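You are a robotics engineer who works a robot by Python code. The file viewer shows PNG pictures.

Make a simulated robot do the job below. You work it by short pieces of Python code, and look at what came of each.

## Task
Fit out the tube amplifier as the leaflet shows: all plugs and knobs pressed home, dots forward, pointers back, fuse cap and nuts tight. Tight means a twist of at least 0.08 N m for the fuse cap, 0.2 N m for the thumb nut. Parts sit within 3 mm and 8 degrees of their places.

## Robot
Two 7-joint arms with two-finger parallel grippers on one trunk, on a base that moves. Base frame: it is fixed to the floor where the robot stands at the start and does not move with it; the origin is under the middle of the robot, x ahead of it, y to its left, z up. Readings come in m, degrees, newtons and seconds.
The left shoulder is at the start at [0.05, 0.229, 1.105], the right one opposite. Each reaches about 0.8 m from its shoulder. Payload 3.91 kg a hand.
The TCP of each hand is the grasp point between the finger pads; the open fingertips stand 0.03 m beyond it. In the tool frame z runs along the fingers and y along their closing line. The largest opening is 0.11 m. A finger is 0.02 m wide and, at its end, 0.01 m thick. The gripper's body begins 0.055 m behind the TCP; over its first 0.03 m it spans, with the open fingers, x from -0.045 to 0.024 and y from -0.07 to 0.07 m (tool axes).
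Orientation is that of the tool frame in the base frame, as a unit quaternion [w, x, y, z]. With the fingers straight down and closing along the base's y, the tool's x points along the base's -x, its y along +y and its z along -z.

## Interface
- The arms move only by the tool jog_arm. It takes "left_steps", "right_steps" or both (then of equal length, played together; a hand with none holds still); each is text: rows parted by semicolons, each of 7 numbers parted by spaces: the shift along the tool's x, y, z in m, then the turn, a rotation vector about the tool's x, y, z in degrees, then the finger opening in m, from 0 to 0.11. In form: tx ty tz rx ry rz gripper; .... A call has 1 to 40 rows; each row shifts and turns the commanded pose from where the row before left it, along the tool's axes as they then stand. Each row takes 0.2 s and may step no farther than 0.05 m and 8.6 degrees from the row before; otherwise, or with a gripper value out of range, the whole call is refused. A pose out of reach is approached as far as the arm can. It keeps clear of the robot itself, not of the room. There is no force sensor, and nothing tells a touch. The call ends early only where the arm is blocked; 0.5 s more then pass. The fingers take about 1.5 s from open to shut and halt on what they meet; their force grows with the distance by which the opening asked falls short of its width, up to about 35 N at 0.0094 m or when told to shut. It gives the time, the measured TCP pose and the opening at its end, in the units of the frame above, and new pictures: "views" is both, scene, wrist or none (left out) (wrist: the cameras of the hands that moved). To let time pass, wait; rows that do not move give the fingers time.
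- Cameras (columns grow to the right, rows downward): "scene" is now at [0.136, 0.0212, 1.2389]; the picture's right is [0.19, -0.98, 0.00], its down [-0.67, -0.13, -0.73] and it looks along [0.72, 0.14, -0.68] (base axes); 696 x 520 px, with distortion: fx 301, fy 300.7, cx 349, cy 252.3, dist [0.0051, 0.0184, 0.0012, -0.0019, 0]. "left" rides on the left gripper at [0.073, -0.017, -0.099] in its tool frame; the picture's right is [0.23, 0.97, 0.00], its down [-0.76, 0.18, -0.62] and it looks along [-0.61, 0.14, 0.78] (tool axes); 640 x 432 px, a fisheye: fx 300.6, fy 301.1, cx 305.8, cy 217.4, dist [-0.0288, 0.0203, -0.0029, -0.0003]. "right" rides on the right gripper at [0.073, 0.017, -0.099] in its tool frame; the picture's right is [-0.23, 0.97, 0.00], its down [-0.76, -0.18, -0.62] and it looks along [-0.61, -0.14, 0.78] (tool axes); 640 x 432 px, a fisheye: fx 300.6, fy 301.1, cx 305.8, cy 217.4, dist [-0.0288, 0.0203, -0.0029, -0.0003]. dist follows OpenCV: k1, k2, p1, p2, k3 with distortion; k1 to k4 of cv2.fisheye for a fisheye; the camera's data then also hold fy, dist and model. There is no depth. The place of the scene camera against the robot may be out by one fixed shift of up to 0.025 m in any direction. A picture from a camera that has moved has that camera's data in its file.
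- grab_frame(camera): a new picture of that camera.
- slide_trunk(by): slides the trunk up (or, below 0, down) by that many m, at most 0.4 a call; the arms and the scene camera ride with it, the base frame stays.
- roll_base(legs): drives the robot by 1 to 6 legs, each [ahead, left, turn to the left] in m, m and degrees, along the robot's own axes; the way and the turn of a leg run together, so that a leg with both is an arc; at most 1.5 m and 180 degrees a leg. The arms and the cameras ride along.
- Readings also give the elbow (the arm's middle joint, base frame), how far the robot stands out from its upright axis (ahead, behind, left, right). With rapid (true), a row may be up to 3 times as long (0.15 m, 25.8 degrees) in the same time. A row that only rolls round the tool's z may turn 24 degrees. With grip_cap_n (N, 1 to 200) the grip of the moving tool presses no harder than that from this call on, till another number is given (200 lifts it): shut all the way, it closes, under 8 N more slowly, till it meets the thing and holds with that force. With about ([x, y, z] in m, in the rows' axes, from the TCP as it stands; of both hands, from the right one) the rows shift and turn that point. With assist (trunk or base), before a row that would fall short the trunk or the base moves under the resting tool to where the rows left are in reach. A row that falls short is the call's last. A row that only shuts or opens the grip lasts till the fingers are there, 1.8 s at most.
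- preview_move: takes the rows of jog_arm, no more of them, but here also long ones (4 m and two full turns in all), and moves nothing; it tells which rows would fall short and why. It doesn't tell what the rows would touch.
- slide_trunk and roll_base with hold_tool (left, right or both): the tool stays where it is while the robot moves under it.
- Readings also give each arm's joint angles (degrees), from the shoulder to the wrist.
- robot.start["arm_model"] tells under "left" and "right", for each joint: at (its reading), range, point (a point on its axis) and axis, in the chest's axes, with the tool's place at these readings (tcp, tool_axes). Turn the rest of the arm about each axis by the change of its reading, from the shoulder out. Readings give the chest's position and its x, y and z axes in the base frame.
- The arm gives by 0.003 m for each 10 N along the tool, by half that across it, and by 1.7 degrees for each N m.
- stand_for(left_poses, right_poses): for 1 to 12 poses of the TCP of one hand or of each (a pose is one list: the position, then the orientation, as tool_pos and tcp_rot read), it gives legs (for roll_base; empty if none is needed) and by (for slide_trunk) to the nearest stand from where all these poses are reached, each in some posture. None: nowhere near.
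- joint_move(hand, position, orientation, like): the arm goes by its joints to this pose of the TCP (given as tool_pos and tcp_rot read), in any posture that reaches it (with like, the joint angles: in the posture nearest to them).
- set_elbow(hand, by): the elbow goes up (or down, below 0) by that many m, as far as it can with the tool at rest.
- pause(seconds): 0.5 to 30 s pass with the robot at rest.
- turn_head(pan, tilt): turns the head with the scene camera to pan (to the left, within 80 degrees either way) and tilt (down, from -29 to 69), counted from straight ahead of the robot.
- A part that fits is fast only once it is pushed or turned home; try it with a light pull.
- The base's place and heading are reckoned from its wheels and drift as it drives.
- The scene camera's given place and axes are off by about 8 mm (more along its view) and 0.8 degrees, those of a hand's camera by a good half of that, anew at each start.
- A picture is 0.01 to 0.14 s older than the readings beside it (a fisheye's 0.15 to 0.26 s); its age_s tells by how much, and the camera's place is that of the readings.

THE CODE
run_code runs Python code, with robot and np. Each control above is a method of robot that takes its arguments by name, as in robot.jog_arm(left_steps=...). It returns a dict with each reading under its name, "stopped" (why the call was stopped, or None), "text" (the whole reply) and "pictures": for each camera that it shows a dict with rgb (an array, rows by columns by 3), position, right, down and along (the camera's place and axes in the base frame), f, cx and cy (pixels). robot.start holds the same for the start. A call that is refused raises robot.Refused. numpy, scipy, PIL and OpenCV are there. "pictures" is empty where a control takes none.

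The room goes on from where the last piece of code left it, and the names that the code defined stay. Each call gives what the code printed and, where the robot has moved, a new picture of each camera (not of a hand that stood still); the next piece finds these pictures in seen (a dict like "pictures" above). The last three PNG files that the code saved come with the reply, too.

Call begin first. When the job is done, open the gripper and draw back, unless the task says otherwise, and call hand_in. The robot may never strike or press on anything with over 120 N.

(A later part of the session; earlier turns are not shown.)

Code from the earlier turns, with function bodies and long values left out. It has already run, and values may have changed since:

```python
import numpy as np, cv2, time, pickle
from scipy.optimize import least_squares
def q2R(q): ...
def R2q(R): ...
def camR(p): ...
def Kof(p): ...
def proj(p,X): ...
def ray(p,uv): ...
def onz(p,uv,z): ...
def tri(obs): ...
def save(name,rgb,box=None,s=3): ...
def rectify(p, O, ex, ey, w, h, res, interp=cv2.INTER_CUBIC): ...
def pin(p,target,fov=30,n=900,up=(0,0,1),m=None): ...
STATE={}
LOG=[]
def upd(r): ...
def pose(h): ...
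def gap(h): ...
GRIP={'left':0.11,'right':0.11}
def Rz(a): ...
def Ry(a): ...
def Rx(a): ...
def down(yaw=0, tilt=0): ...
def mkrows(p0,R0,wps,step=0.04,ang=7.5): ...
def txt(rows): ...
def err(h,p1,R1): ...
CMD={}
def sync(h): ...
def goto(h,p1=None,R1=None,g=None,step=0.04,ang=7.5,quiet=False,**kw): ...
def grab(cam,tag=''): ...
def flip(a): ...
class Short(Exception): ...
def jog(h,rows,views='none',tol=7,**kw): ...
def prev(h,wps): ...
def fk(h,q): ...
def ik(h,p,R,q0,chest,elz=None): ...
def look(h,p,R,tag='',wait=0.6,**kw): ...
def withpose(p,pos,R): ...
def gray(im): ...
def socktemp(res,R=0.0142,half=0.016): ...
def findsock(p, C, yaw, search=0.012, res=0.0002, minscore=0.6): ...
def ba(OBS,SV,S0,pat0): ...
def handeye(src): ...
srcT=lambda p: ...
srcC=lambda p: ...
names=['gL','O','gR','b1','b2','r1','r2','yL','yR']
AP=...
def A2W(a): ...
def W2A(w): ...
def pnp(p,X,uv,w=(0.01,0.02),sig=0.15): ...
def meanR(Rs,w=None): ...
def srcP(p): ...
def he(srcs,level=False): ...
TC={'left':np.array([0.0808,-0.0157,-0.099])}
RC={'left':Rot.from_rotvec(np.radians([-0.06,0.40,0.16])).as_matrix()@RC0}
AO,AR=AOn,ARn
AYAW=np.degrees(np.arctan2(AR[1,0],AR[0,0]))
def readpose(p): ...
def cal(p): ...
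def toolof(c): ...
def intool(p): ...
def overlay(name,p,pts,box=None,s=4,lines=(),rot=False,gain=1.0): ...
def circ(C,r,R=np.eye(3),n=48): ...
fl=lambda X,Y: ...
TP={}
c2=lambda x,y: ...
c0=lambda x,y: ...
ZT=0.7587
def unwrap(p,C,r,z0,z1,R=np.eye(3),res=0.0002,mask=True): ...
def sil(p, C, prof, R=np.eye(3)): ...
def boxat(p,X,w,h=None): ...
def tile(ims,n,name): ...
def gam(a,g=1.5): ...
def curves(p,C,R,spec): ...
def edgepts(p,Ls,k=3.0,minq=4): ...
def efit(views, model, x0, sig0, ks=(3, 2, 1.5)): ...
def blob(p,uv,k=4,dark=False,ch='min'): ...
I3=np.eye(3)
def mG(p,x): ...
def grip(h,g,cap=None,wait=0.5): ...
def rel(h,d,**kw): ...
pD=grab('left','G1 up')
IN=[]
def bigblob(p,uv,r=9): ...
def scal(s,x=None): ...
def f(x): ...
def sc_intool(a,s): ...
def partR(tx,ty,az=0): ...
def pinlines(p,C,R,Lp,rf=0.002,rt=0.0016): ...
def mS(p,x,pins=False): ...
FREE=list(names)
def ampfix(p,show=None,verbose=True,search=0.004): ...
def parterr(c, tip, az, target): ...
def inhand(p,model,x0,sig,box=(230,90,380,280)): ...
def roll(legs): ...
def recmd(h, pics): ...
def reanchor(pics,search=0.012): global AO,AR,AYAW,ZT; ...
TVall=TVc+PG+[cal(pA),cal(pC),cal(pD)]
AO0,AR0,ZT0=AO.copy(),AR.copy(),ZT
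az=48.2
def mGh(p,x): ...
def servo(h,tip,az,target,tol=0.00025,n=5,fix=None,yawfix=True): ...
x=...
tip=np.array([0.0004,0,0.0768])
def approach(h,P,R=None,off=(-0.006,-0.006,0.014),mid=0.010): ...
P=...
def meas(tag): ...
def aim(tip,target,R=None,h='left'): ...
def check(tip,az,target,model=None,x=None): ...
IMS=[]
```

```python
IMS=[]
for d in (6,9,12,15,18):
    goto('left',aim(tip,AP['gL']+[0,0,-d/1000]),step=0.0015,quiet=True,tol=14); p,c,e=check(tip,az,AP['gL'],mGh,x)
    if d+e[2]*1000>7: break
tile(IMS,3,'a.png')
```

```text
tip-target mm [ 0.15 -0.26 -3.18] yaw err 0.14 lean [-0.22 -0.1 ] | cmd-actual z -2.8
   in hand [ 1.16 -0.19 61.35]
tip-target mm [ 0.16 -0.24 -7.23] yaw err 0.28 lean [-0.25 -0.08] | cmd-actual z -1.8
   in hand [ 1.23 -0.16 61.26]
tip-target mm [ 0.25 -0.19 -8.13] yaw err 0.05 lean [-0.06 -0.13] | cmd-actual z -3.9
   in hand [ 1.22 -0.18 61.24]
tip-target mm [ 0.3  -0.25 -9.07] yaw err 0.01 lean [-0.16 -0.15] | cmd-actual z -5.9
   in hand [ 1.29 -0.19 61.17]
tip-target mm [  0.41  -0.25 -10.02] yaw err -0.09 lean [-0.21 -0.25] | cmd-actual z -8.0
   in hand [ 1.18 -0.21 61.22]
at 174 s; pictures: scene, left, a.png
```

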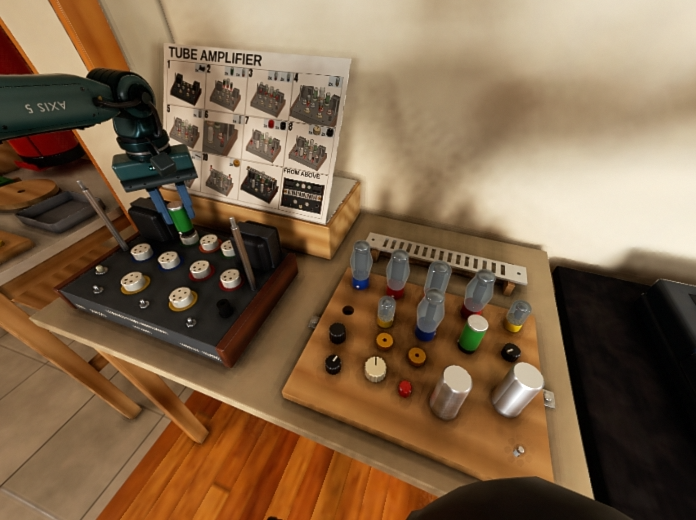

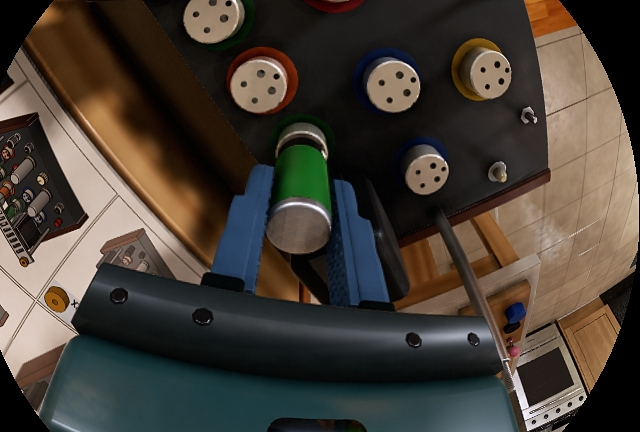

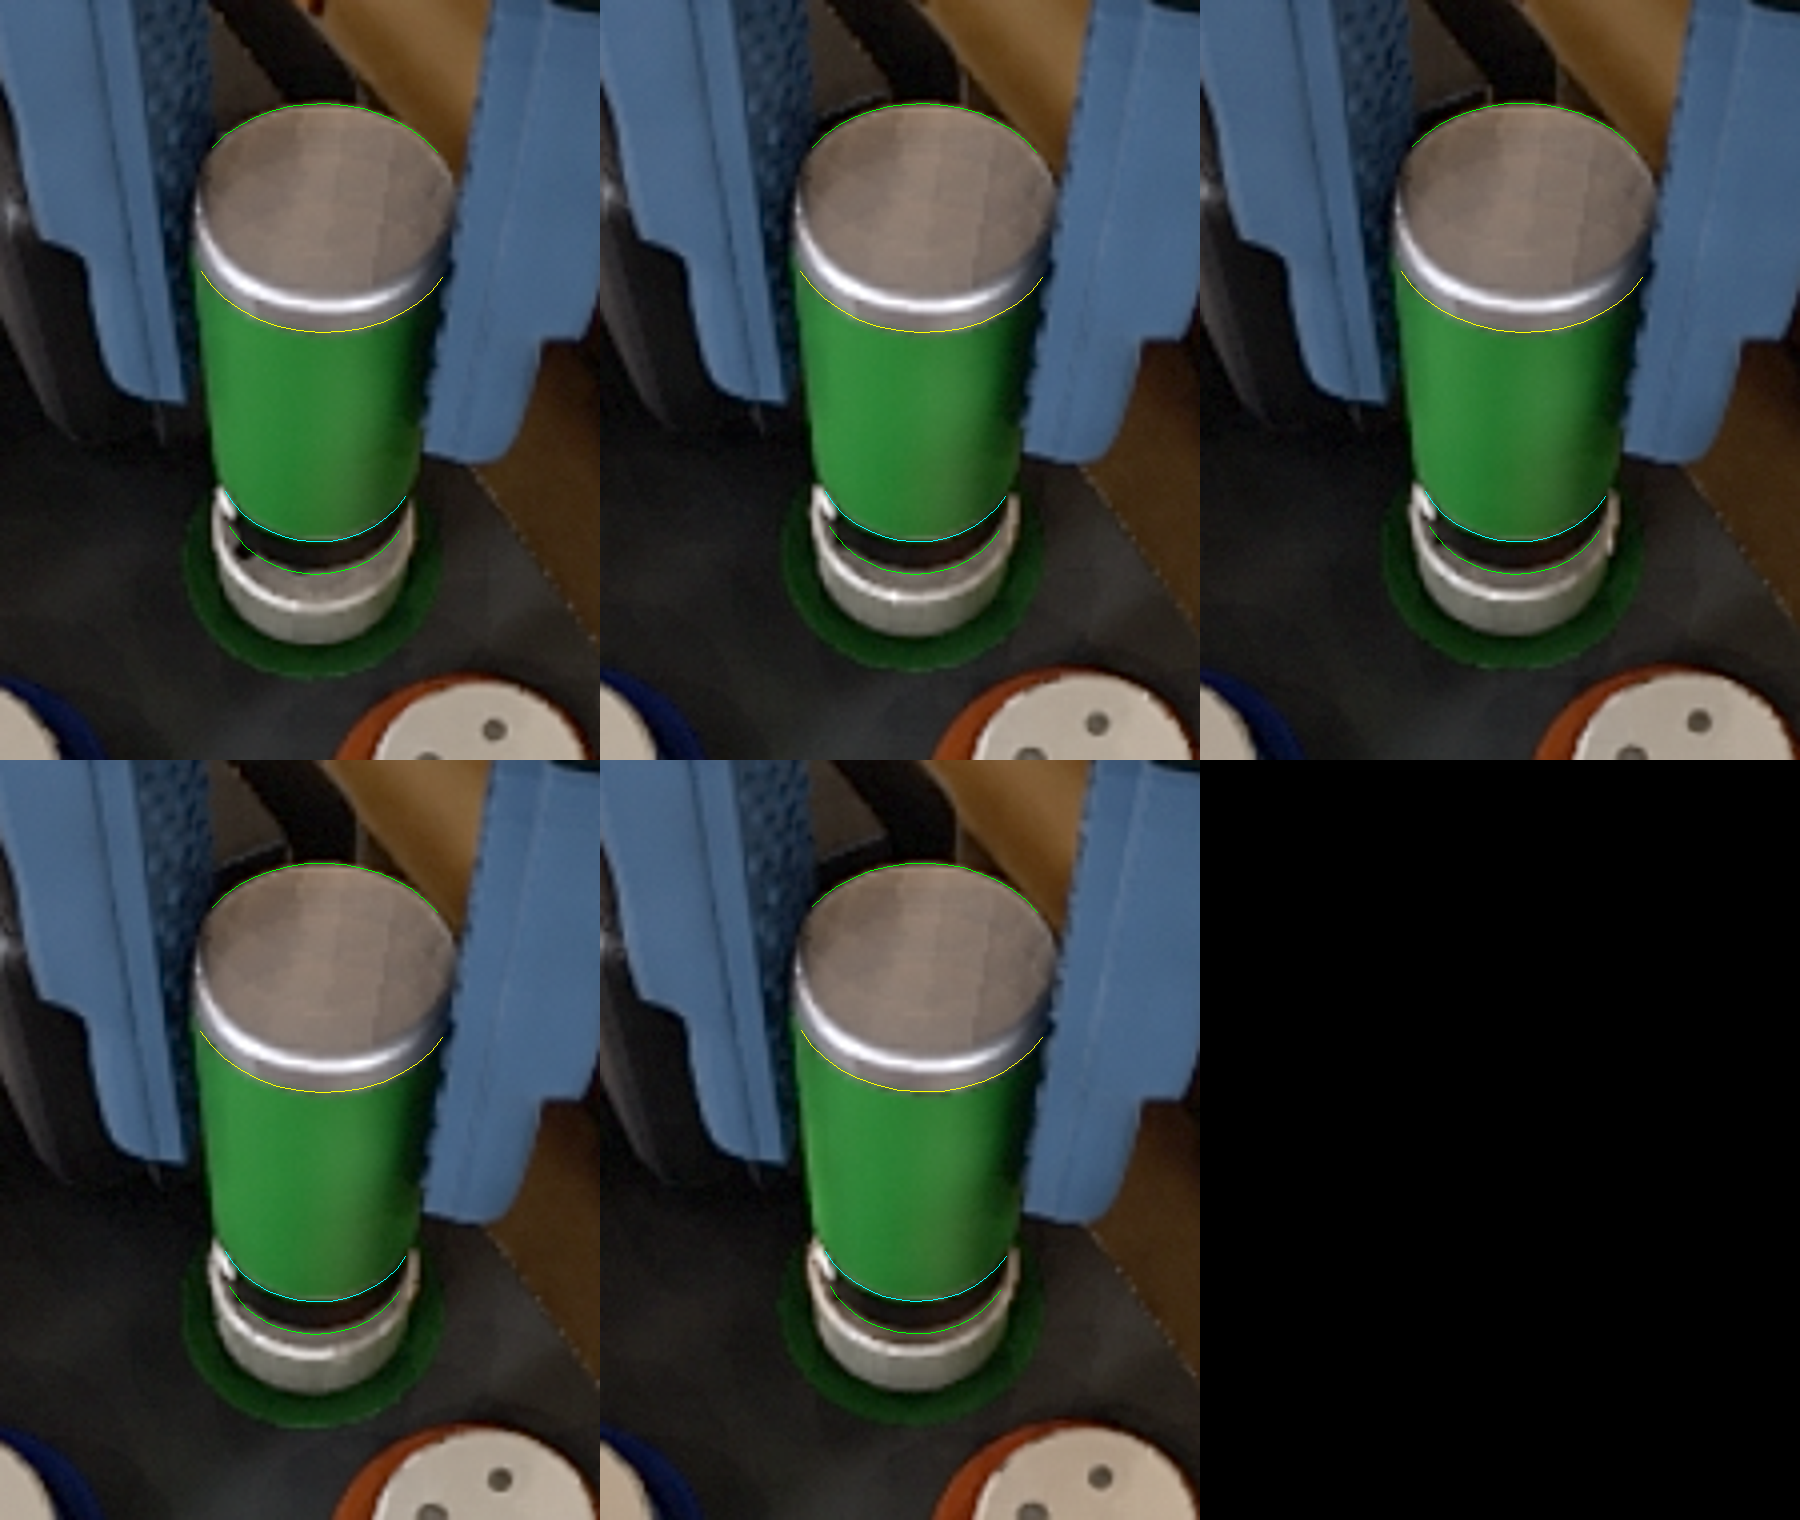

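```python
IMS=[]
jog('left',[[0,0,0,0,0,0,0]],grip_cap_n=35,tol=14)
for d in (20,22,24,26,28):
    goto('left',aim(tip,AP['gL']+[0,0,-d/1000]),step=0.001,quiet=True,tol=20); p,c,e=check(tip,az,AP['gL'],mGh,x)
    if d+e[2]*1000>15 or e[2]<-0.0135: break
tile(IMS,3,'a.png')
```

```text
tip-target mm [  0.41  -0.2  -13.85] yaw err -0.02 lean [-0.28 -0.42] | cmd-actual z -6.2
   in hand [ 1.63 -0.24 60.69]
at 176 s; pictures: scene, left, a.png
```

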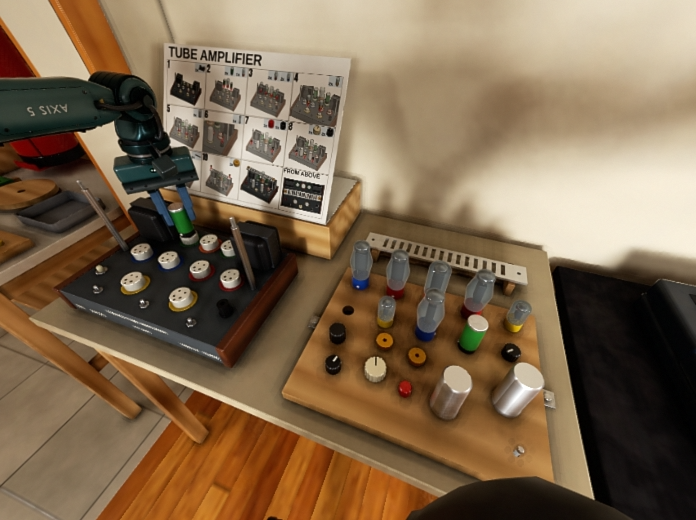

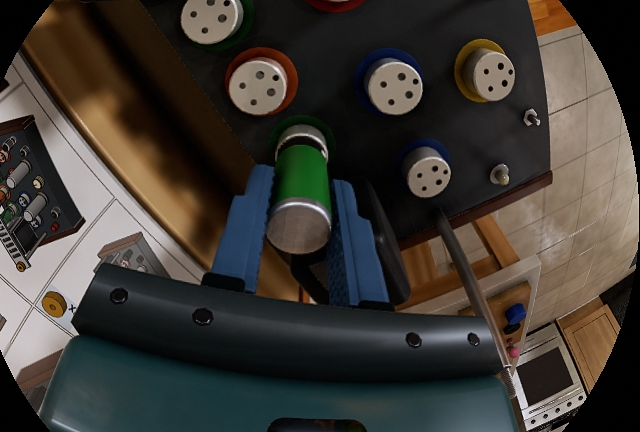

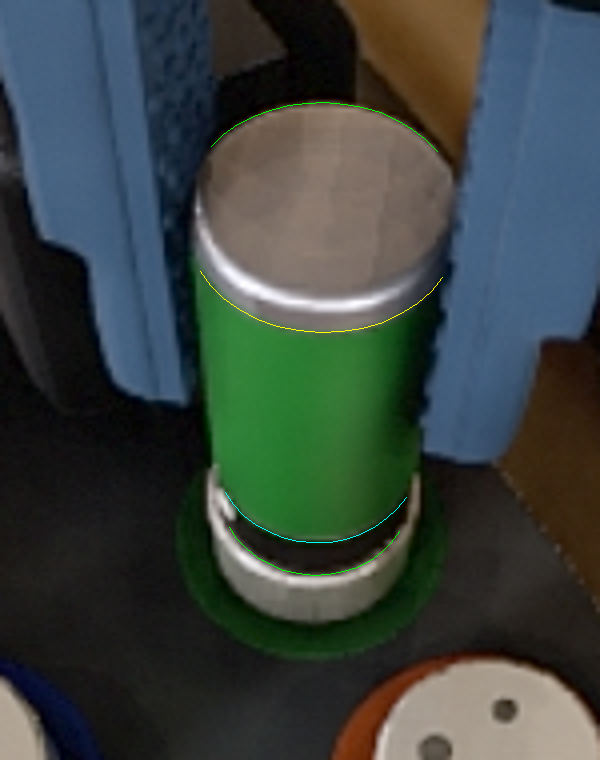

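```python
IMS=[]
goto('left',aim(tip,AP['gL']+[0,0,-0.023]),step=0.001,quiet=True,tol=20); p,c,e=check(tip,az,AP['gL'],mGh,x)
goto('left',aim(tip,AP['gL']+[0,0,-0.012]),step=0.002,quiet=True,tol=20); p,c,e=check(tip,az,AP['gL'],mGh,x)
goto('left',aim(tip,AP['gL']+[0,0,-0.015]),step=0.002,quiet=True,tol=20); p,c,e=check(tip,az,AP['gL'],mGh,x)
grip('left',0.035); p,c,e=check(tip,az,AP['gL'],mGh,x)
tile(IMS,4,'a.png')
```

```text
tip-target mm [  0.41  -0.18 -14.02] yaw err -0.01 lean [-0.32 -0.4 ] | cmd-actual z -9.0
   in hand [ 1.56 -0.23 60.79]
tip-target mm [  0.38  -0.19 -14.06] yaw err -0.04 lean [-0.18 -0.23] | cmd-actual z 2.1
   in hand [ 1.6  -0.25 60.73]
tip-target mm [  0.38  -0.18 -14.08] yaw err -0.03 lean [-0.16 -0.21] | cmd-actual z -0.9
   in hand [ 1.59 -0.25 60.75]
gap 0.035
tip-target mm [  0.37  -0.17 -14.99] yaw err -0.02 lean [-0.17 -0.19] | cmd-actual z -0.0
   in hand [ 1.68 -0.26 59.73]
at 182 s; pictures: scene, left
```

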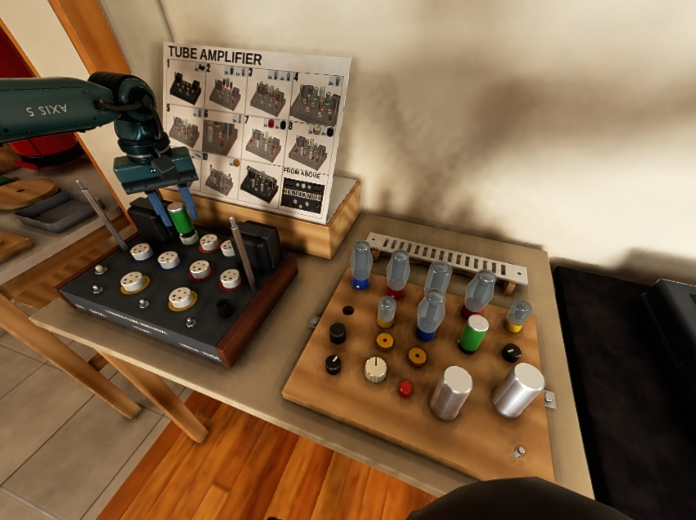

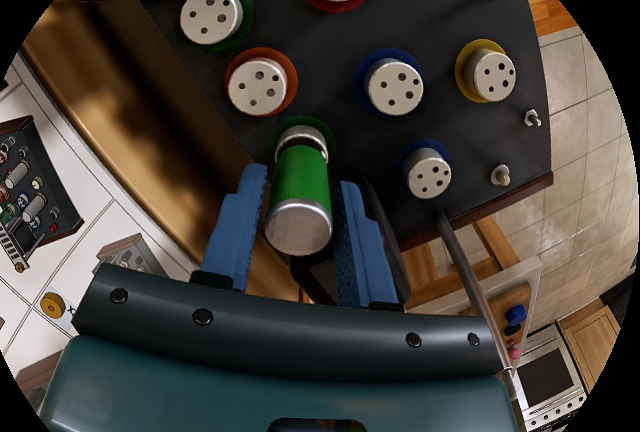

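```python
lib13=r'''
def yawof(h='left'):
    R=CMD[h][1]; return np.degrees(np.arctan2(-R[0,1],R[1,1]))
def curyaw(h='left'):
    # unwrapped yaw, told by joint 7
    y=yawof(h); g=STATE[h+'_joint angles'][6]+140; return y+360*round((g-y)/360)
def fly(p1,yaw,g=None,h='left',step=0.04,quiet=False,tilt=0):
    p0,R0=CMD[h]; y0=curyaw(h); n=max(1,int(np.ceil(abs(yaw-y0)/80))); g=GRIP[h] if g is None else g; p1=np.asarray(p1,float)
    wps=[(p0+(p1-p0)*(i+1)/n,down(y0+(yaw-y0)*(i+1)/n,tilt*(i+1)/n),g) for i in range(n)]
    jog(h,mkrows(p0,R0,wps,step))
    if not quiet: print('at',pose(h)[0],'yaw %.1f'%yaw,'q',STATE[h+'_joint angles'])
def snap(p1,yaw,tag='',**kw):
    fly(p1,yaw,**kw); upd(robot.pause(seconds=0.6)); return cal(grab('left',tag))
def dotaz(c,C,r,z,az0,k=4,ch='min'):
    u0=proj(c,np.asarray(C)+[r*np.cos(np.radians(az0)),r*np.sin(np.radians(az0)),z])[0]; u,q=blob(c,u0,k,ch=ch)
    f=lambda x:proj(c,np.asarray(C)+[r*np.cos(np.radians(x[0])),r*np.sin(np.radians(x[0])),x[1]/1000])[0]-u
    s=least_squares(f,[az0,z*1000]); return s.x.round(2),round(q),u
'''
open('lib13.py','w').write(lib13); exec(lib13)
rel('left',[0,0,0.05],step=0.012,quiet=True); FREE.remove('gL')
upd(robot.pause(seconds=0.5)); p=grab('left'); cG1=[ampfix(p)]
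rel('left',[0,0,0.10]); upd(robot.pause(seconds=0.5)); p=grab('left'); cG1.append(ampfix(p))
overlay('a.png',cG1[0],[],boxat(cG1[0],A2W(AP['gL']+[0,0,.03]),150),6,lines=curves(cG1[0],A2W(AP['gL']),I3,[('c',.0143,0.0004,-60,60),('c',.0143,.0118,-60,60),('c',.0143,.062,-60,60),('c',.0140,.0655,120,240)]),rot=True,gain=1.3)
fly([0.66,0.30,1.05],30,g=0.046)
G=TP['G2']
fly([G[0],G[1],0.97],-30)
prev('left',[([G[0],G[1],0.90],down(-51.3)),([G[0],G[1],0.82],down(-51.3))])
```

```text
used ['O', 'b1', 'b2', 'yL'] rms 0.05 dx [-0.8 -0.5 -0. ] [ 0.01  0.   -0.03]
left at [0.7626 0.4616 1.0254] err mm [-0.8  0.4 -0.9] deg [ 0.18 -0.18 -0.03] gap 0.035
used ['O', 'gR', 'b1', 'b2', 'yL'] rms 0.08 dx [ 0.  -0.2 -0.6] [-0.06 -0.04 -0.03]
at [0.6593 0.2986 1.0511] yaw 30.0 q [111.8, 55.7, -93.5, 100.0, -75.3, 102.1, -104.7]
at [ 0.6419 -0.0873  0.9702] yaw -30.0 q [99.7, -4.9, -92.1, 74.4, -79.8, 89.8, -130.7]
every row is in reach
at 189 s; pictures: scene, left, a.png
```

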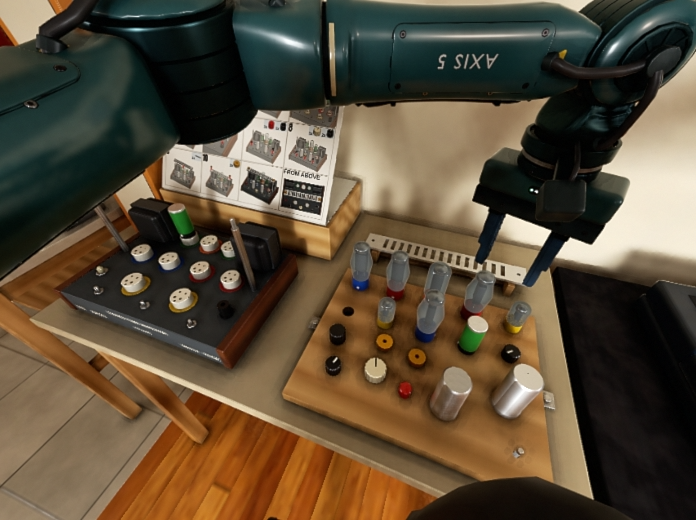

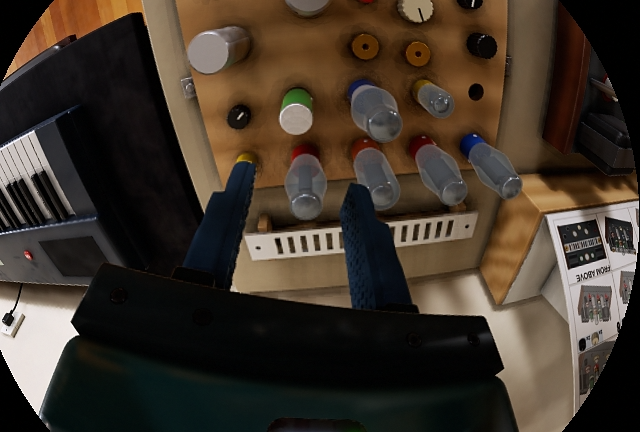

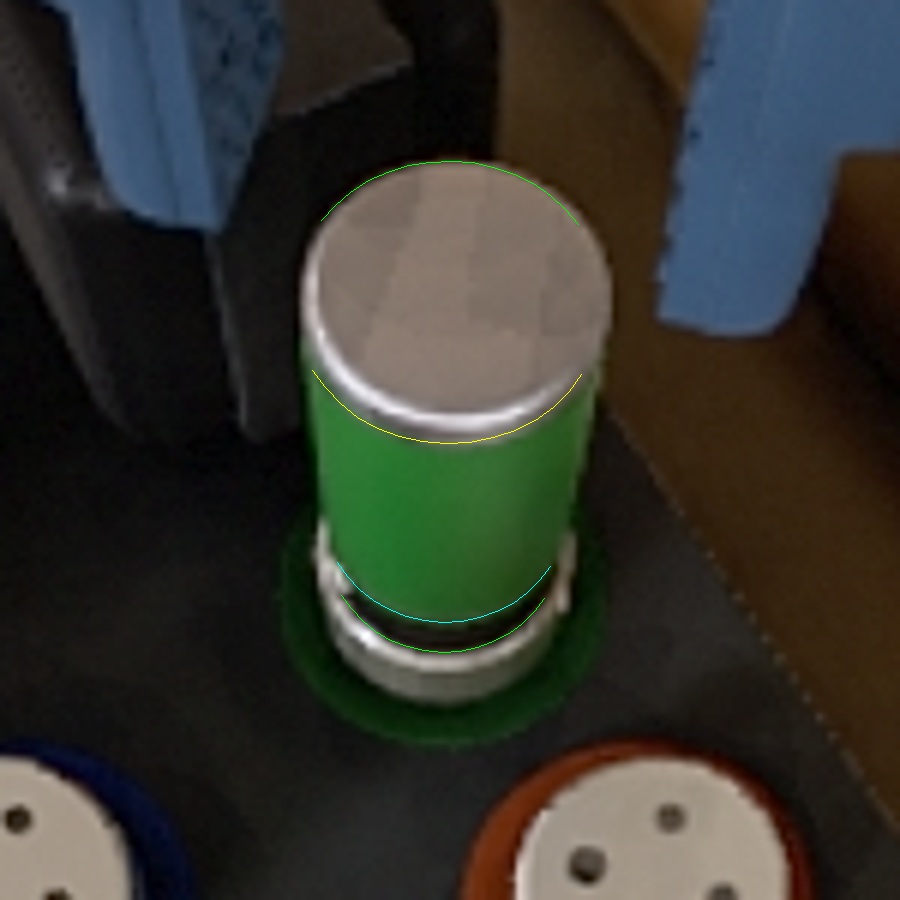

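```python
def mGw(p,x): return curves(p,x[:3],I3,[('c',.0143,0.0004,-60,60),('c',.0143,.0118,-60,60),('c',.0143,.062,-60,60),('c',.0140,.0655,120,240)])
c=snap([G[0],G[1],0.885],-51.3)
x,inf=efit([c],mGw,[G[0],G[1],ZT],[.003,.003,.0007]); print(x*1000,inf); print(dotaz(c,x,.0145,.0085,80.5))
c=snap([x[0],x[1],ZT+0.063],-51.3,step=0.015)
x,inf=efit([c],mGw,x,[.003,.003,.0007]); print(x*1000,inf); print(dotaz(c,x,.0145,.0085,80.5))
P,R=toolof(c); print('in tool',1000*R.T@(x-P))
overlay('a.png',c,[],boxat(c,[x[0],x[1],ZT+.04],220),4,lines=mGw(c,x),rot=True,gain=1.3)
```

```text
at [ 0.6405 -0.0873  0.8846] yaw -51.3 q [91.4, -5.2, -97.6, 75.2, -86.6, 83.1, -151.4]
[641.6929 -88.9192 761.4678] {'med': 0.2, 'n': 56, 'sd': array([0.0002, 0.0001, 0.0004])}
(array([82.82,  6.57]), 29, array([317.9274, 119.8164]))
at [ 0.6417 -0.0905  0.8206] yaw -51.3 q [85.2, -6.5, -102.2, 72.0, -90.9, 77.6, -152.1]
[640.9225 -89.438  762.0917] {'med': 0.26, 'n': 60, 'sd': array([0.0001, 0.0001, 0.0002])}
(array([83.65,  8.44]), 54, array([322.511 , 157.0064]))
in tool [-0.525   0.2998 58.9838]
at 193 s; pictures: scene, left, a.png
```

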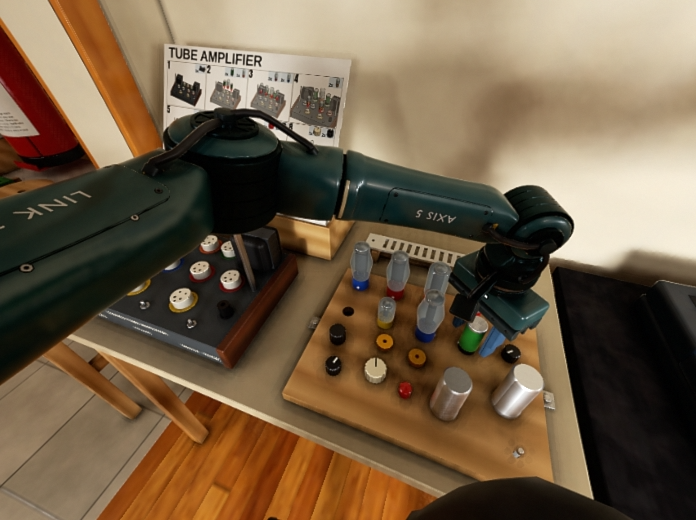

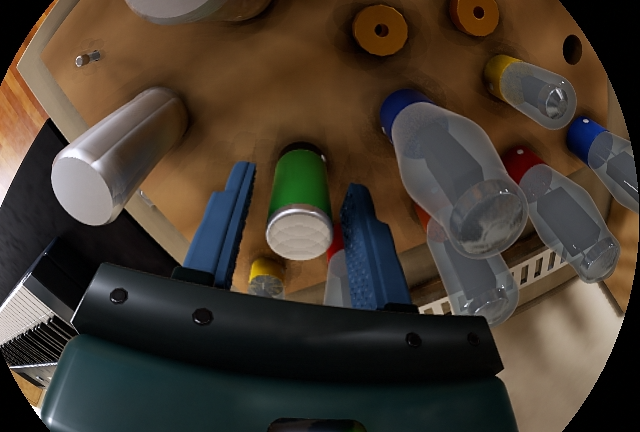

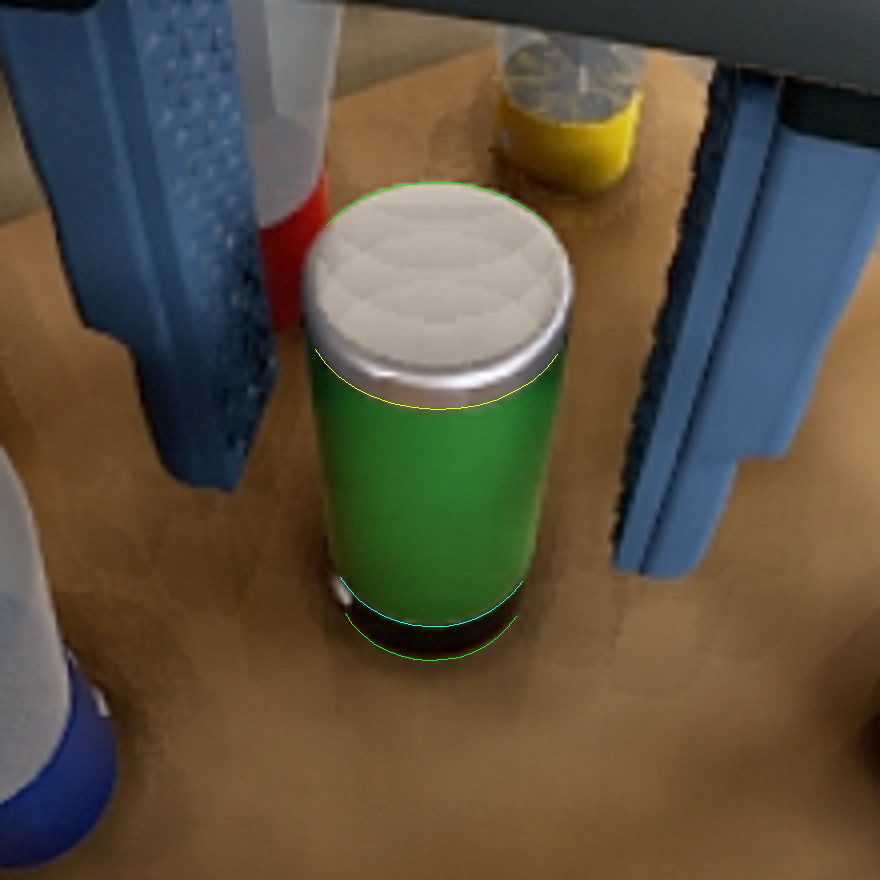

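```python
IMS=[]
def ih(model,x0):
    upd(robot.pause(seconds=0.5)); p=grab('left'); x,inf,im=inhand(p,model,x0,[.002,.002,.003]); IMS.append(im); print('in hand',(x*1000).round(2),inf['med'],'gap',gap('left')); return p,x
rel('left',CMD['left'][1]@np.array([-0.0012,0.0005,0]),quiet=True)
p,x=ih(mGh,[0.0007,0,0.059])
grip('left',0.0,cap=35,wait=1.0); p,x=ih(mGh,x)
for d in (0.003,0.004,0.02):
    rel('left',[0,0,d],step=0.002 if d<0.01 else 0.005); p,x=ih(mGh,x)
tile(IMS,5,'a.png')
```

```text
in hand [ 0.09 -0.68 59.06] 0.2 gap 0.0459
gap 0.028
in hand [ 0.2  -0.28 58.98] 0.25 gap 0.028
left at [ 0.641  -0.0892  0.8247] err mm [-1.8  0.3 -0.1] deg [0.15 0.05 0.12] gap 0.028
in hand [ 0.19 -0.3  58.97] 0.27 gap 0.028
left at [ 0.6431 -0.0905  0.8285] err mm [ 0.3 -1.  -0.3] deg [0.15 0.05 0.12] gap 0.028
in hand [ 0.13 -0.31 59.01] 0.27 gap 0.028
left at [ 0.6428 -0.0901  0.85  ] err mm [-0.  -0.6  1.2] deg [0.15 0.05 0.12] gap 0.028
in hand [ 0.21 -0.31 58.99] 0.13 gap 0.028
at 201 s; pictures: scene, left
```

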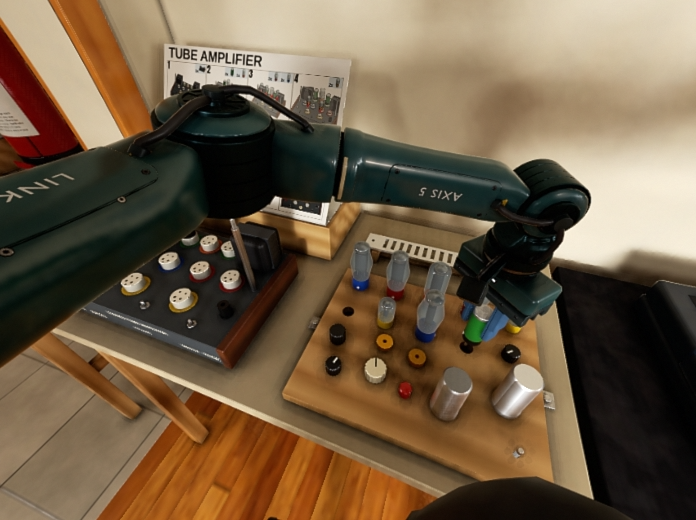

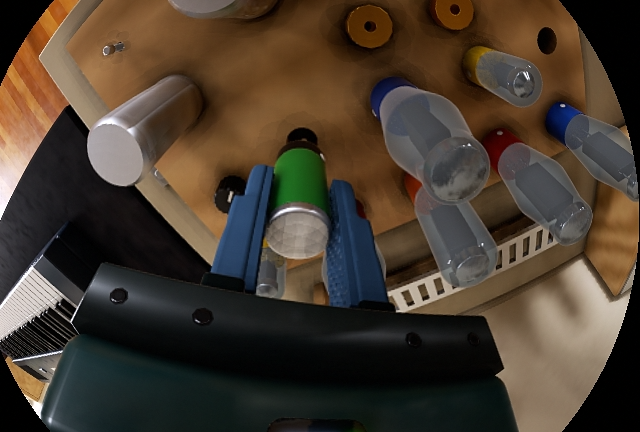

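```python
def dot_ih(p,x,az0,r=.0145,z=.0085,k=4,ch='min'):
    v=intool(p); X=lambda a,zz:np.asarray(x[:3])+[r*np.cos(np.radians(a)),r*np.sin(np.radians(a)),-zz]
    u,q=blob(v,proj(v,X(az0,z))[0],k,ch=ch); s=least_squares(lambda y:proj(v,X(y[0],y[1]/1000))[0]-u,[az0,z*1000]); return s.x.round(2),round(q),u.round(2)
print('G1',dot_ih(pD,[.00116,-.0002,.06135],48)); print('G1',dot_ih(IN[0][0],[.00116,-.0002,.06135],48)); print('G2',dot_ih(p,x,48))
rel('left',[0,0,0.15],step=0.025); p,x=ih(mGh,x); print('G2',dot_ih(p,x,48))
fly([0.62,0.15,1.05],10); p,x=ih(mGh,x); print('G2',dot_ih(p,x,48))
fly([0.68,0.38,1.06],38); p,x=ih(mGh,x); print('G2',dot_ih(p,x,48))
```

```text
G1 (array([51.85,  7.02]), 79, array([323.42, 153.7 ]))
G1 (array([68.69, -0.16]), 35, array([325.06, 154.5 ]))
G2 (array([44.48,  8.61]), 62, array([321.63, 155.61]))
left at [ 0.6424 -0.0924  0.9987] err mm [-0.4 -2.9 -0.1] deg [ 0.15  0.31 -0.04] gap 0.028
in hand [ 0.33 -0.24 58.72] 0.33 gap 0.028
G2 (array([45.72,  8.15]), 37, array([322.08, 155.74]))
at [0.6204 0.1513 1.0505] yaw 10.0 q [111.3, 38.4, -91.1, 107.6, -70.3, 96.2, -99.7]
in hand [-0.23 -0.03 59.83] 0.26 gap 0.028
G2 (array([47.72,  8.95]), 65, array([322.6 , 157.14]))
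at [0.6787 0.3805 1.0611] yaw 38.0 q [112.2, 60.5, -94.1, 89.7, -78.9, 105.6, -111.7]
in hand [ 0.02 -0.22 59.39] 0.23 gap 0.028
G2 (array([47.84,  8.52]), 100, array([322.41, 156.74]))
at 208 s; pictures: scene, left
```

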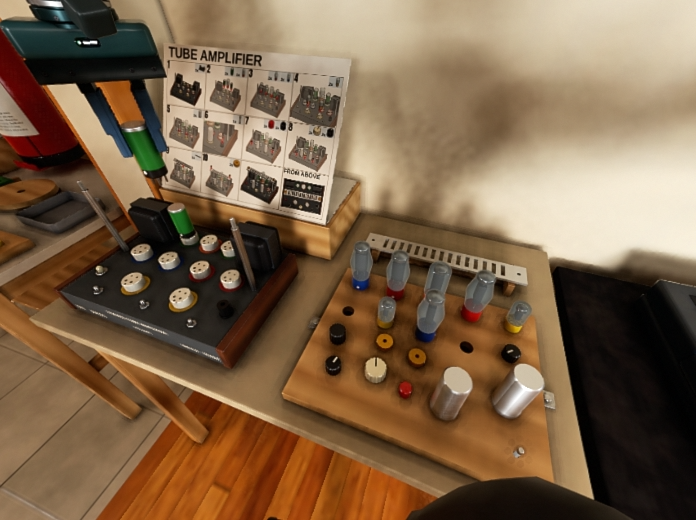

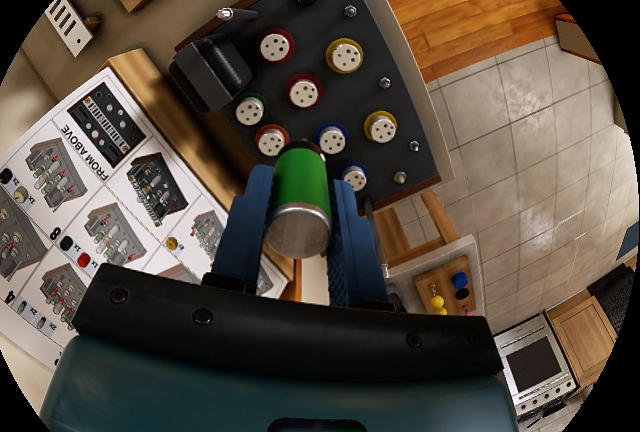

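```python
lib14=r'''
def boxpts(lo,hi,d=0.004):
    ax=[np.linspace(a,b,max(2,int((b-a)/d)+2)) for a,b in zip(lo,hi)]; G=np.stack(np.meshgrid(*ax),-1).reshape(-1,3)
    return G[(np.isclose(G,lo)|np.isclose(G,hi)).any(1)]
def handpts(g):
    h=g/2; parts={}
    f=np.vstack([boxpts([-.01,h,.005],[.01,h+.0105,.03],.003),boxpts([-.011,h,-.045],[.011,h+.017,.008]),boxpts([-.016,h,-.056],[.016,h+.026,-.04])])
    parts['finger']=np.vstack([f,f*[1,-1,1]])
    parts['body']=boxpts([-.045,-.074,-.125],[.026,.074,-.055],.006)
    parts['cam']=TC['left']+boxpts([-.024,-.024,-.05],[.024,.024,.004],.005)@RC['left'].T
    return parts
def sdcyl(X,c,r,z0,z1):
    a=np.hypot(X[:,0]-c[0],X[:,1]-c[1])-r; b=np.maximum(z0-X[:,2],X[:,2]-z1)
    return np.where((a>0)&(b>0),np.hypot(a,b),np.maximum(a,b))
def sdbox(X,lo,hi):
    q=np.maximum(np.array(lo)-X,X-np.array(hi)); return np.where((q>0).any(1),np.linalg.norm(np.maximum(q,0),axis=1),q.max(1))
SHAPE=dict(G=[(.0145,0,.0665)],O=[(.02,0,.1)],B=[(.0215,0,.085),(.016,0,.105)],R=[(.0215,0,.085),(.016,0,.105)],Y=[(.0145,0,.062)],S=[(.0195,0,.084)],N=[(.014,0,.017)],K=[(.017,0,.02)],F=[(.013,0,.023)],J=[(.01,0,.018)])
ONTRAY=['O','B1','B2','R1','R2','Y1','Y2','S1','S2','N1','N2','KC','K1','K2','FC','J']
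AMPOBS={'postL':((0,.148),[(.006,-.02,.12),(.004,0,.135)]),'postR':((0,-.148),[(.006,-.02,.12),(.004,0,.135)]),'fuseh':((-.06,-.136),[(.011,-.02,.008)]),'lamp':((-.06,.136),[(.006,-.02,.0)])}
for n in names: AMPOBS['s'+n]=(AP[n][:2],[(.0165,-.02,0)])
def clear(P,R,g,skip=(),n=3):
    out=[]
    for pn,X in handpts(g).items():
        W=P+X@R.T; A=W2A(W)
        for k in ONTRAY:
            if k not in skip: out.append((min(sdcyl(W,TP[k],r,ZT+a,ZT+b).min() for r,a,b in SHAPE[k[0]]),pn,k))
        out.append((W[:,2].min()-ZT,pn,'tray'))
        for k,(c,sh) in AMPOBS.items():
            if k not in skip: out.append((min(sdcyl(A,c,r,a,b).min() for r,a,b in sh),pn,k))
        for s in(1,-1):
            B=A*[1,s,1]; out.append((min(sdbox(B,[.054,.081,-.02],[.080,.156,.058]).min(),sdbox(B,[.038,.086,-.02],[.096,.151,.053]).min()),pn,'trafo'))
        out.append((sdbox(A,[-.119,-.173,-.08],[.1,.173,-.0155]).min(),pn,'chassis'))
    out.sort(); return [(round(d*1000,1),a,b) for d,a,b in out[:n]]
'''
open('lib14.py','w').write(lib14); exec(lib14)
AMPOBS['gL']=(AP['gL'][:2],SHAPE['G'])
tip=np.array([-0.0007,0.0002,0.0746]); az=47; R=down(AYAW+az); S='gR'
print(clear(aim(tip,AP[S]+[0,0,-.015],R),R,0.035))
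goto('left',aim(tip,AP[S]+[0,0,0.09],R),R)
goto('left',aim(tip,AP[S]+[0,0,0.02],R),R,step=0.02); IMS=[]; p,c,e=check(tip,az,AP[S],mGh,x)
goto('left',aim(tip,AP[S]+[0,0,0.003],R),R,step=0.006,quiet=True); p,c,e=check(tip,az,AP[S],mGh,x)
tile(IMS,5,'a.png')
```

```text
[(np.float64(3.0), 'finger', 'trafo'), (np.float64(15.7), 'cam', 'postR'), (np.float64(29.6), 'finger', 'sgR')]
left at [0.7458 0.3619 0.9799] err mm [-0.3  0.2  0.8] deg [ 0.04 -0.11  0.08] gap 0.028
left at [0.7462 0.3626 0.9067] err mm [ 0.1  0.9 -2.4] deg [ 0.    0.   -0.03] gap 0.028
tip-target mm [ 0.03  1.06 18.5 ] yaw err -0.09 lean [-0.06 -0.03] | cmd-actual z 1.5
   in hand [ 0.06 -0.28 59.09]
tip-target mm [-0.75  0.78  2.54] yaw err -0.07 lean [-0.04  0.  ] | cmd-actual z 0.5
   in hand [ 0.1  -0.35 59.03]
at 212 s; pictures: scene, left, a.png
```

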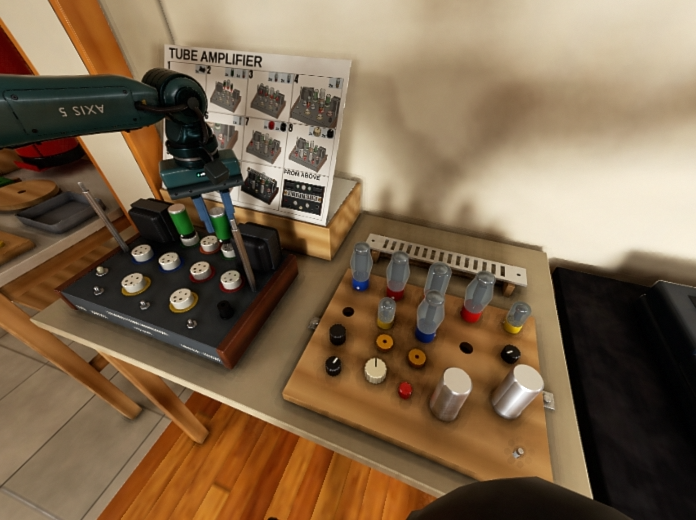

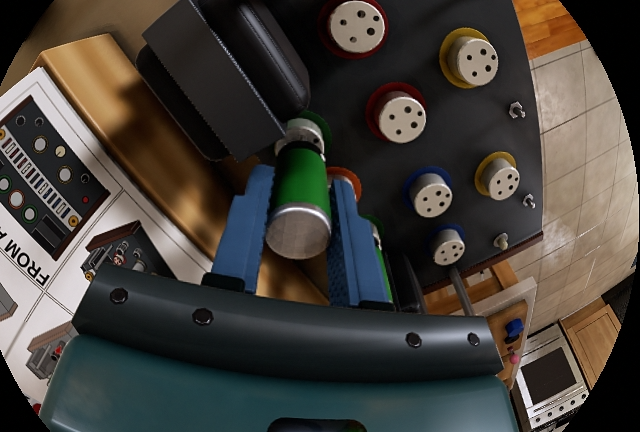

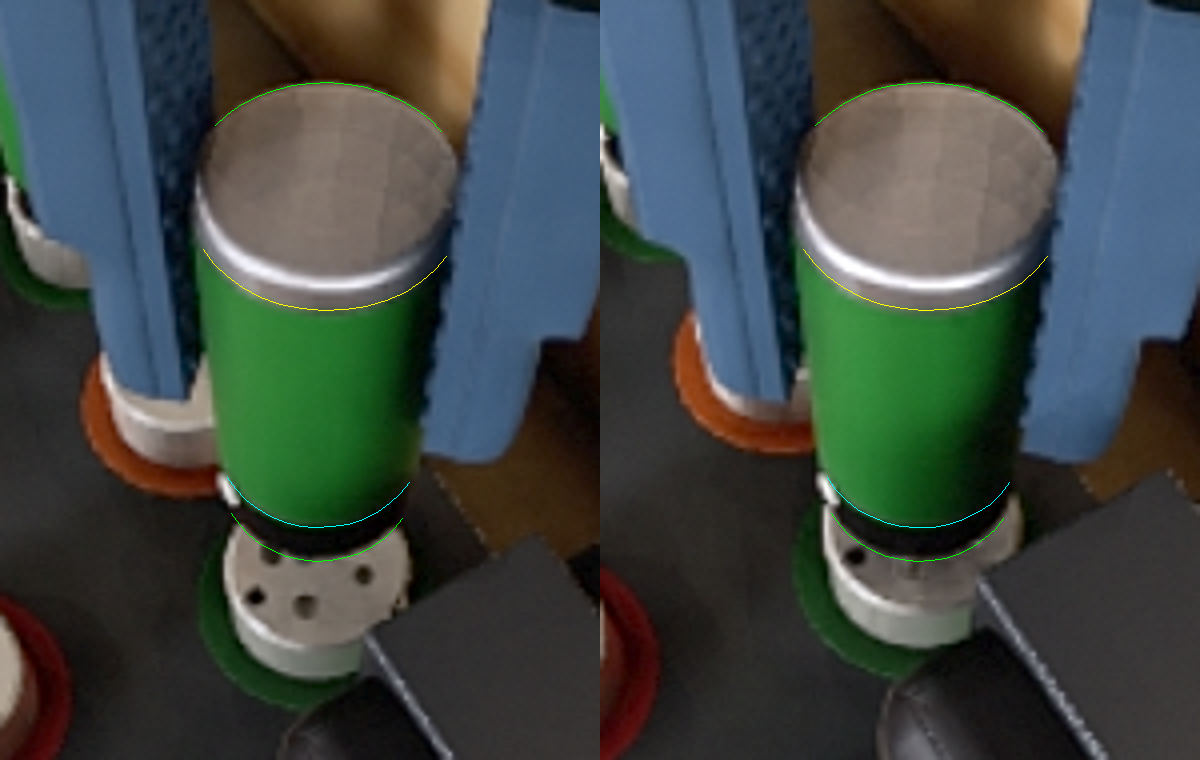

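```python
def rebias(cs,h='left'):
    d=np.mean([toolof(c)[0]-c['cp'] for c in cs],0); CMD[h]=(CMD[h][0]+d,CMD[h][1]); print('rebias',(d*1000).round(2))
    for c in cs: c['cp']=c['cp']+d
def start(tip,az,T,cs,model=None,x=None,depth=0.003,need=0.0014,offs=((0,0),(0,0),(0,0)),lift=0.002):
    for o in offs:
        rebias(cs); o=np.r_[o,0]/1000
        goto('left',aim(tip,T+o+[0,0,-depth]),step=0.001,quiet=True,tol=14); p,c,e=check(tip,az,T,model,x)
        if e[2]<-need: return True
        goto('left',aim(tip,T+o+[0,0,lift]),step=0.002,quiet=True,tol=14); p,c,e=check(tip,az,T); cs.append(c)
    return False
def press(tip,az,T,ds,home,model=None,x=None,maxdef=14):
    for d in ds:
        goto('left',aim(tip,T+[0,0,-d/1000]),step=0.001,quiet=True,tol=22); p,c,e=check(tip,az,T,model,x)
        if d+e[2]*1000>maxdef or e[2]*1000<-home: break
    return e
cs=[ampfix(q,verbose=False) for q in LOG[-2:]]; IMS=[]
if start(tip,az,AP[S],cs,mGh,x):
    e=press(tip,az,AP[S],(8,14,19,21,23,25),13.3,mGh,x)
tile(IMS,3,'a.png')
```

```text
rebias [-0.27  0.97 -0.98]
tip-target mm [ 0.46 -0.64 -1.01] yaw err -0.01 lean [ 0.05 -0.27] | cmd-actual z -2.0
   in hand [ 0.15 -0.34 58.96]
tip-target mm [ 0.48 -1.4   3.44] yaw err -0.10 lean [-0.07  0.04] | cmd-actual z -1.4
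rebias [ 0.05 -0.47  0.48]
tip-target mm [ 0.51 -0.7  -0.86] yaw err -0.04 lean [-0.04 -0.09] | cmd-actual z -2.1
   in hand [ 0.25 -0.38 58.85]
tip-target mm [-0.15 -1.89  3.01] yaw err -0.06 lean [-0.02 -0.01] | cmd-actual z -1.0
rebias [-0.12 -0.46  0.25]
tip-target mm [-0.06 -0.08 -2.17] yaw err -0.03 lean [-0.1  -0.13] | cmd-actual z -0.8
   in hand [ 0.2  -0.36 58.93]
tip-target mm [-0.19 -0.07 -4.25] yaw err 0.16 lean [ 0.01 -0.12] | cmd-actual z -3.7
   in hand [ 0.09 -0.36 59.01]
tip-target mm [-0.16 -0.09 -7.99] yaw err 0.44 lean [-0.02 -0.26] | cmd-actual z -6.0
   in hand [ 0.26 -0.38 58.83]
tip-target mm [-0.06 -0.15 -9.84] yaw err 0.43 lean [-0.09 -0.13] | cmd-actual z -9.2
   in hand [ 0.53 -0.48 58.56]
tip-target mm [ -0.02  -0.13 -13.9 ] yaw err 0.43 lean [-0.12 -0.07] | cmd-actual z -7.1
   in hand [ 0.44 -0.37 58.67]
at 227 s; pictures: scene, left
```

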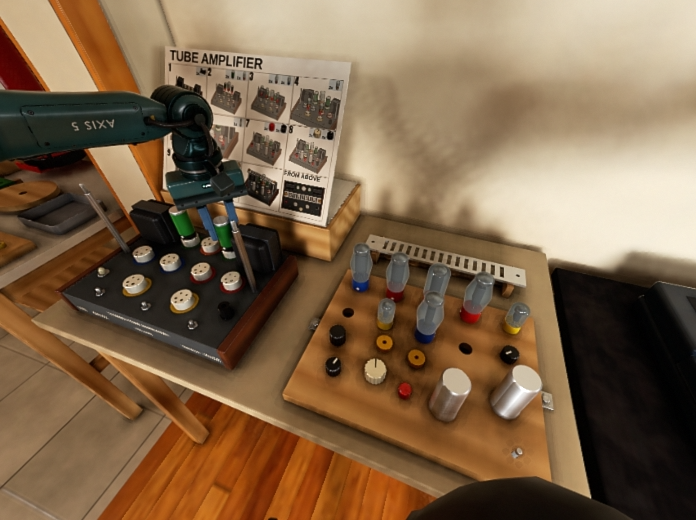

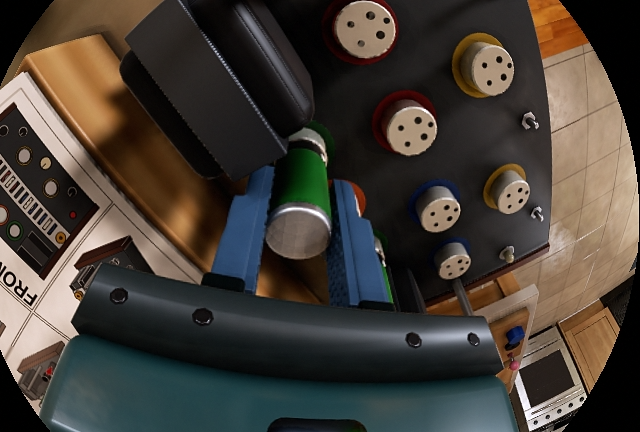

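```python
def finish(tip,az,T,e,open_g,model=None,x=None,extra=0.008,up=0.06):
    z=e[2]
    goto('left',aim(tip,T+[0,0,z-extra]),step=0.001,quiet=True,tol=22); p,c,e=check(tip,az,T); z=e[2]
    goto('left',aim(tip,T+[0,0,z+0.0022]),step=0.002,quiet=True,tol=22); p,c,e2=check(tip,az,T,model,x)
    print('PULL moved %.2f mm'%((e2[2]-z)*1000))
    if e2[2]-z>0.0008: raise Short()
    goto('left',aim(tip,T+[0,0,z-0.0003]),step=0.002,quiet=True,tol=22)
    grip('left',open_g,wait=1.0); rel('left',[0,0,up],step=0.012,quiet=True)
finish(tip,az,AP[S],e,0.035,mGh,x); FREE.remove('gR'); AMPOBS['gR']=(AP['gR'][:2],SHAPE['G'])
rel('left',[0,0,0.11]); 
fly([0.66,0.25,1.05],10,g=0.06)
O=TP['O']
VO=[snap([O[0],O[1],0.93],-10),snap([O[0]-0.0,O[1],0.93],60)]
# all tray views in the present frame
def reframe(c): return withpose(c,AO+AR@AR0.T@(c['position']-AO0),AR@AR0.T@camR(c))
TVn=[reframe(c) for c in TVall]
tile([overlay(None,c,[],boxat(c,[O[0],O[1],ZT+.05],150),5,rot=True,gain=1.3,lines=[circ([O[0],O[1],ZT+z],r) for r,z in((.0143,0),(.0143,.022),(.019,.03),(.019,.085))]) for c in VO],2,'a.png')
```

```text
tip-target mm [ -0.02  -0.14 -14.01] yaw err 0.42 lean [-0.12 -0.04] | cmd-actual z -7.9
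tip-target mm [ -0.06  -0.13 -14.05] yaw err 0.35 lean [0.1  0.13] | cmd-actual z 2.2
   in hand [ 0.59 -0.43 58.51]
PULL moved -0.03 mm
gap 0.0345
left at [0.7477 0.3625 1.0438] err mm [ 1.6  0.8 -1. ] deg [-0.18  0.18 -0.03] gap 0.0345
at [0.6607 0.2494 1.052 ] yaw 10.0 q [109.7, 49.5, -91.4, 100.8, -74.8, 101.0, -117.4]
at [ 0.7245 -0.0358  0.9313] yaw -10.0 q [94.6, -1.1, -94.9, 62.1, -83.4, 87.9, -127.1]
at [ 0.7235 -0.0342  0.931 ] yaw 60.0 q [97.5, -1.0, -98.9, 63.0, -79.2, 85.5, -56.8]
at 241 s; pictures: scene, left, a.png
```

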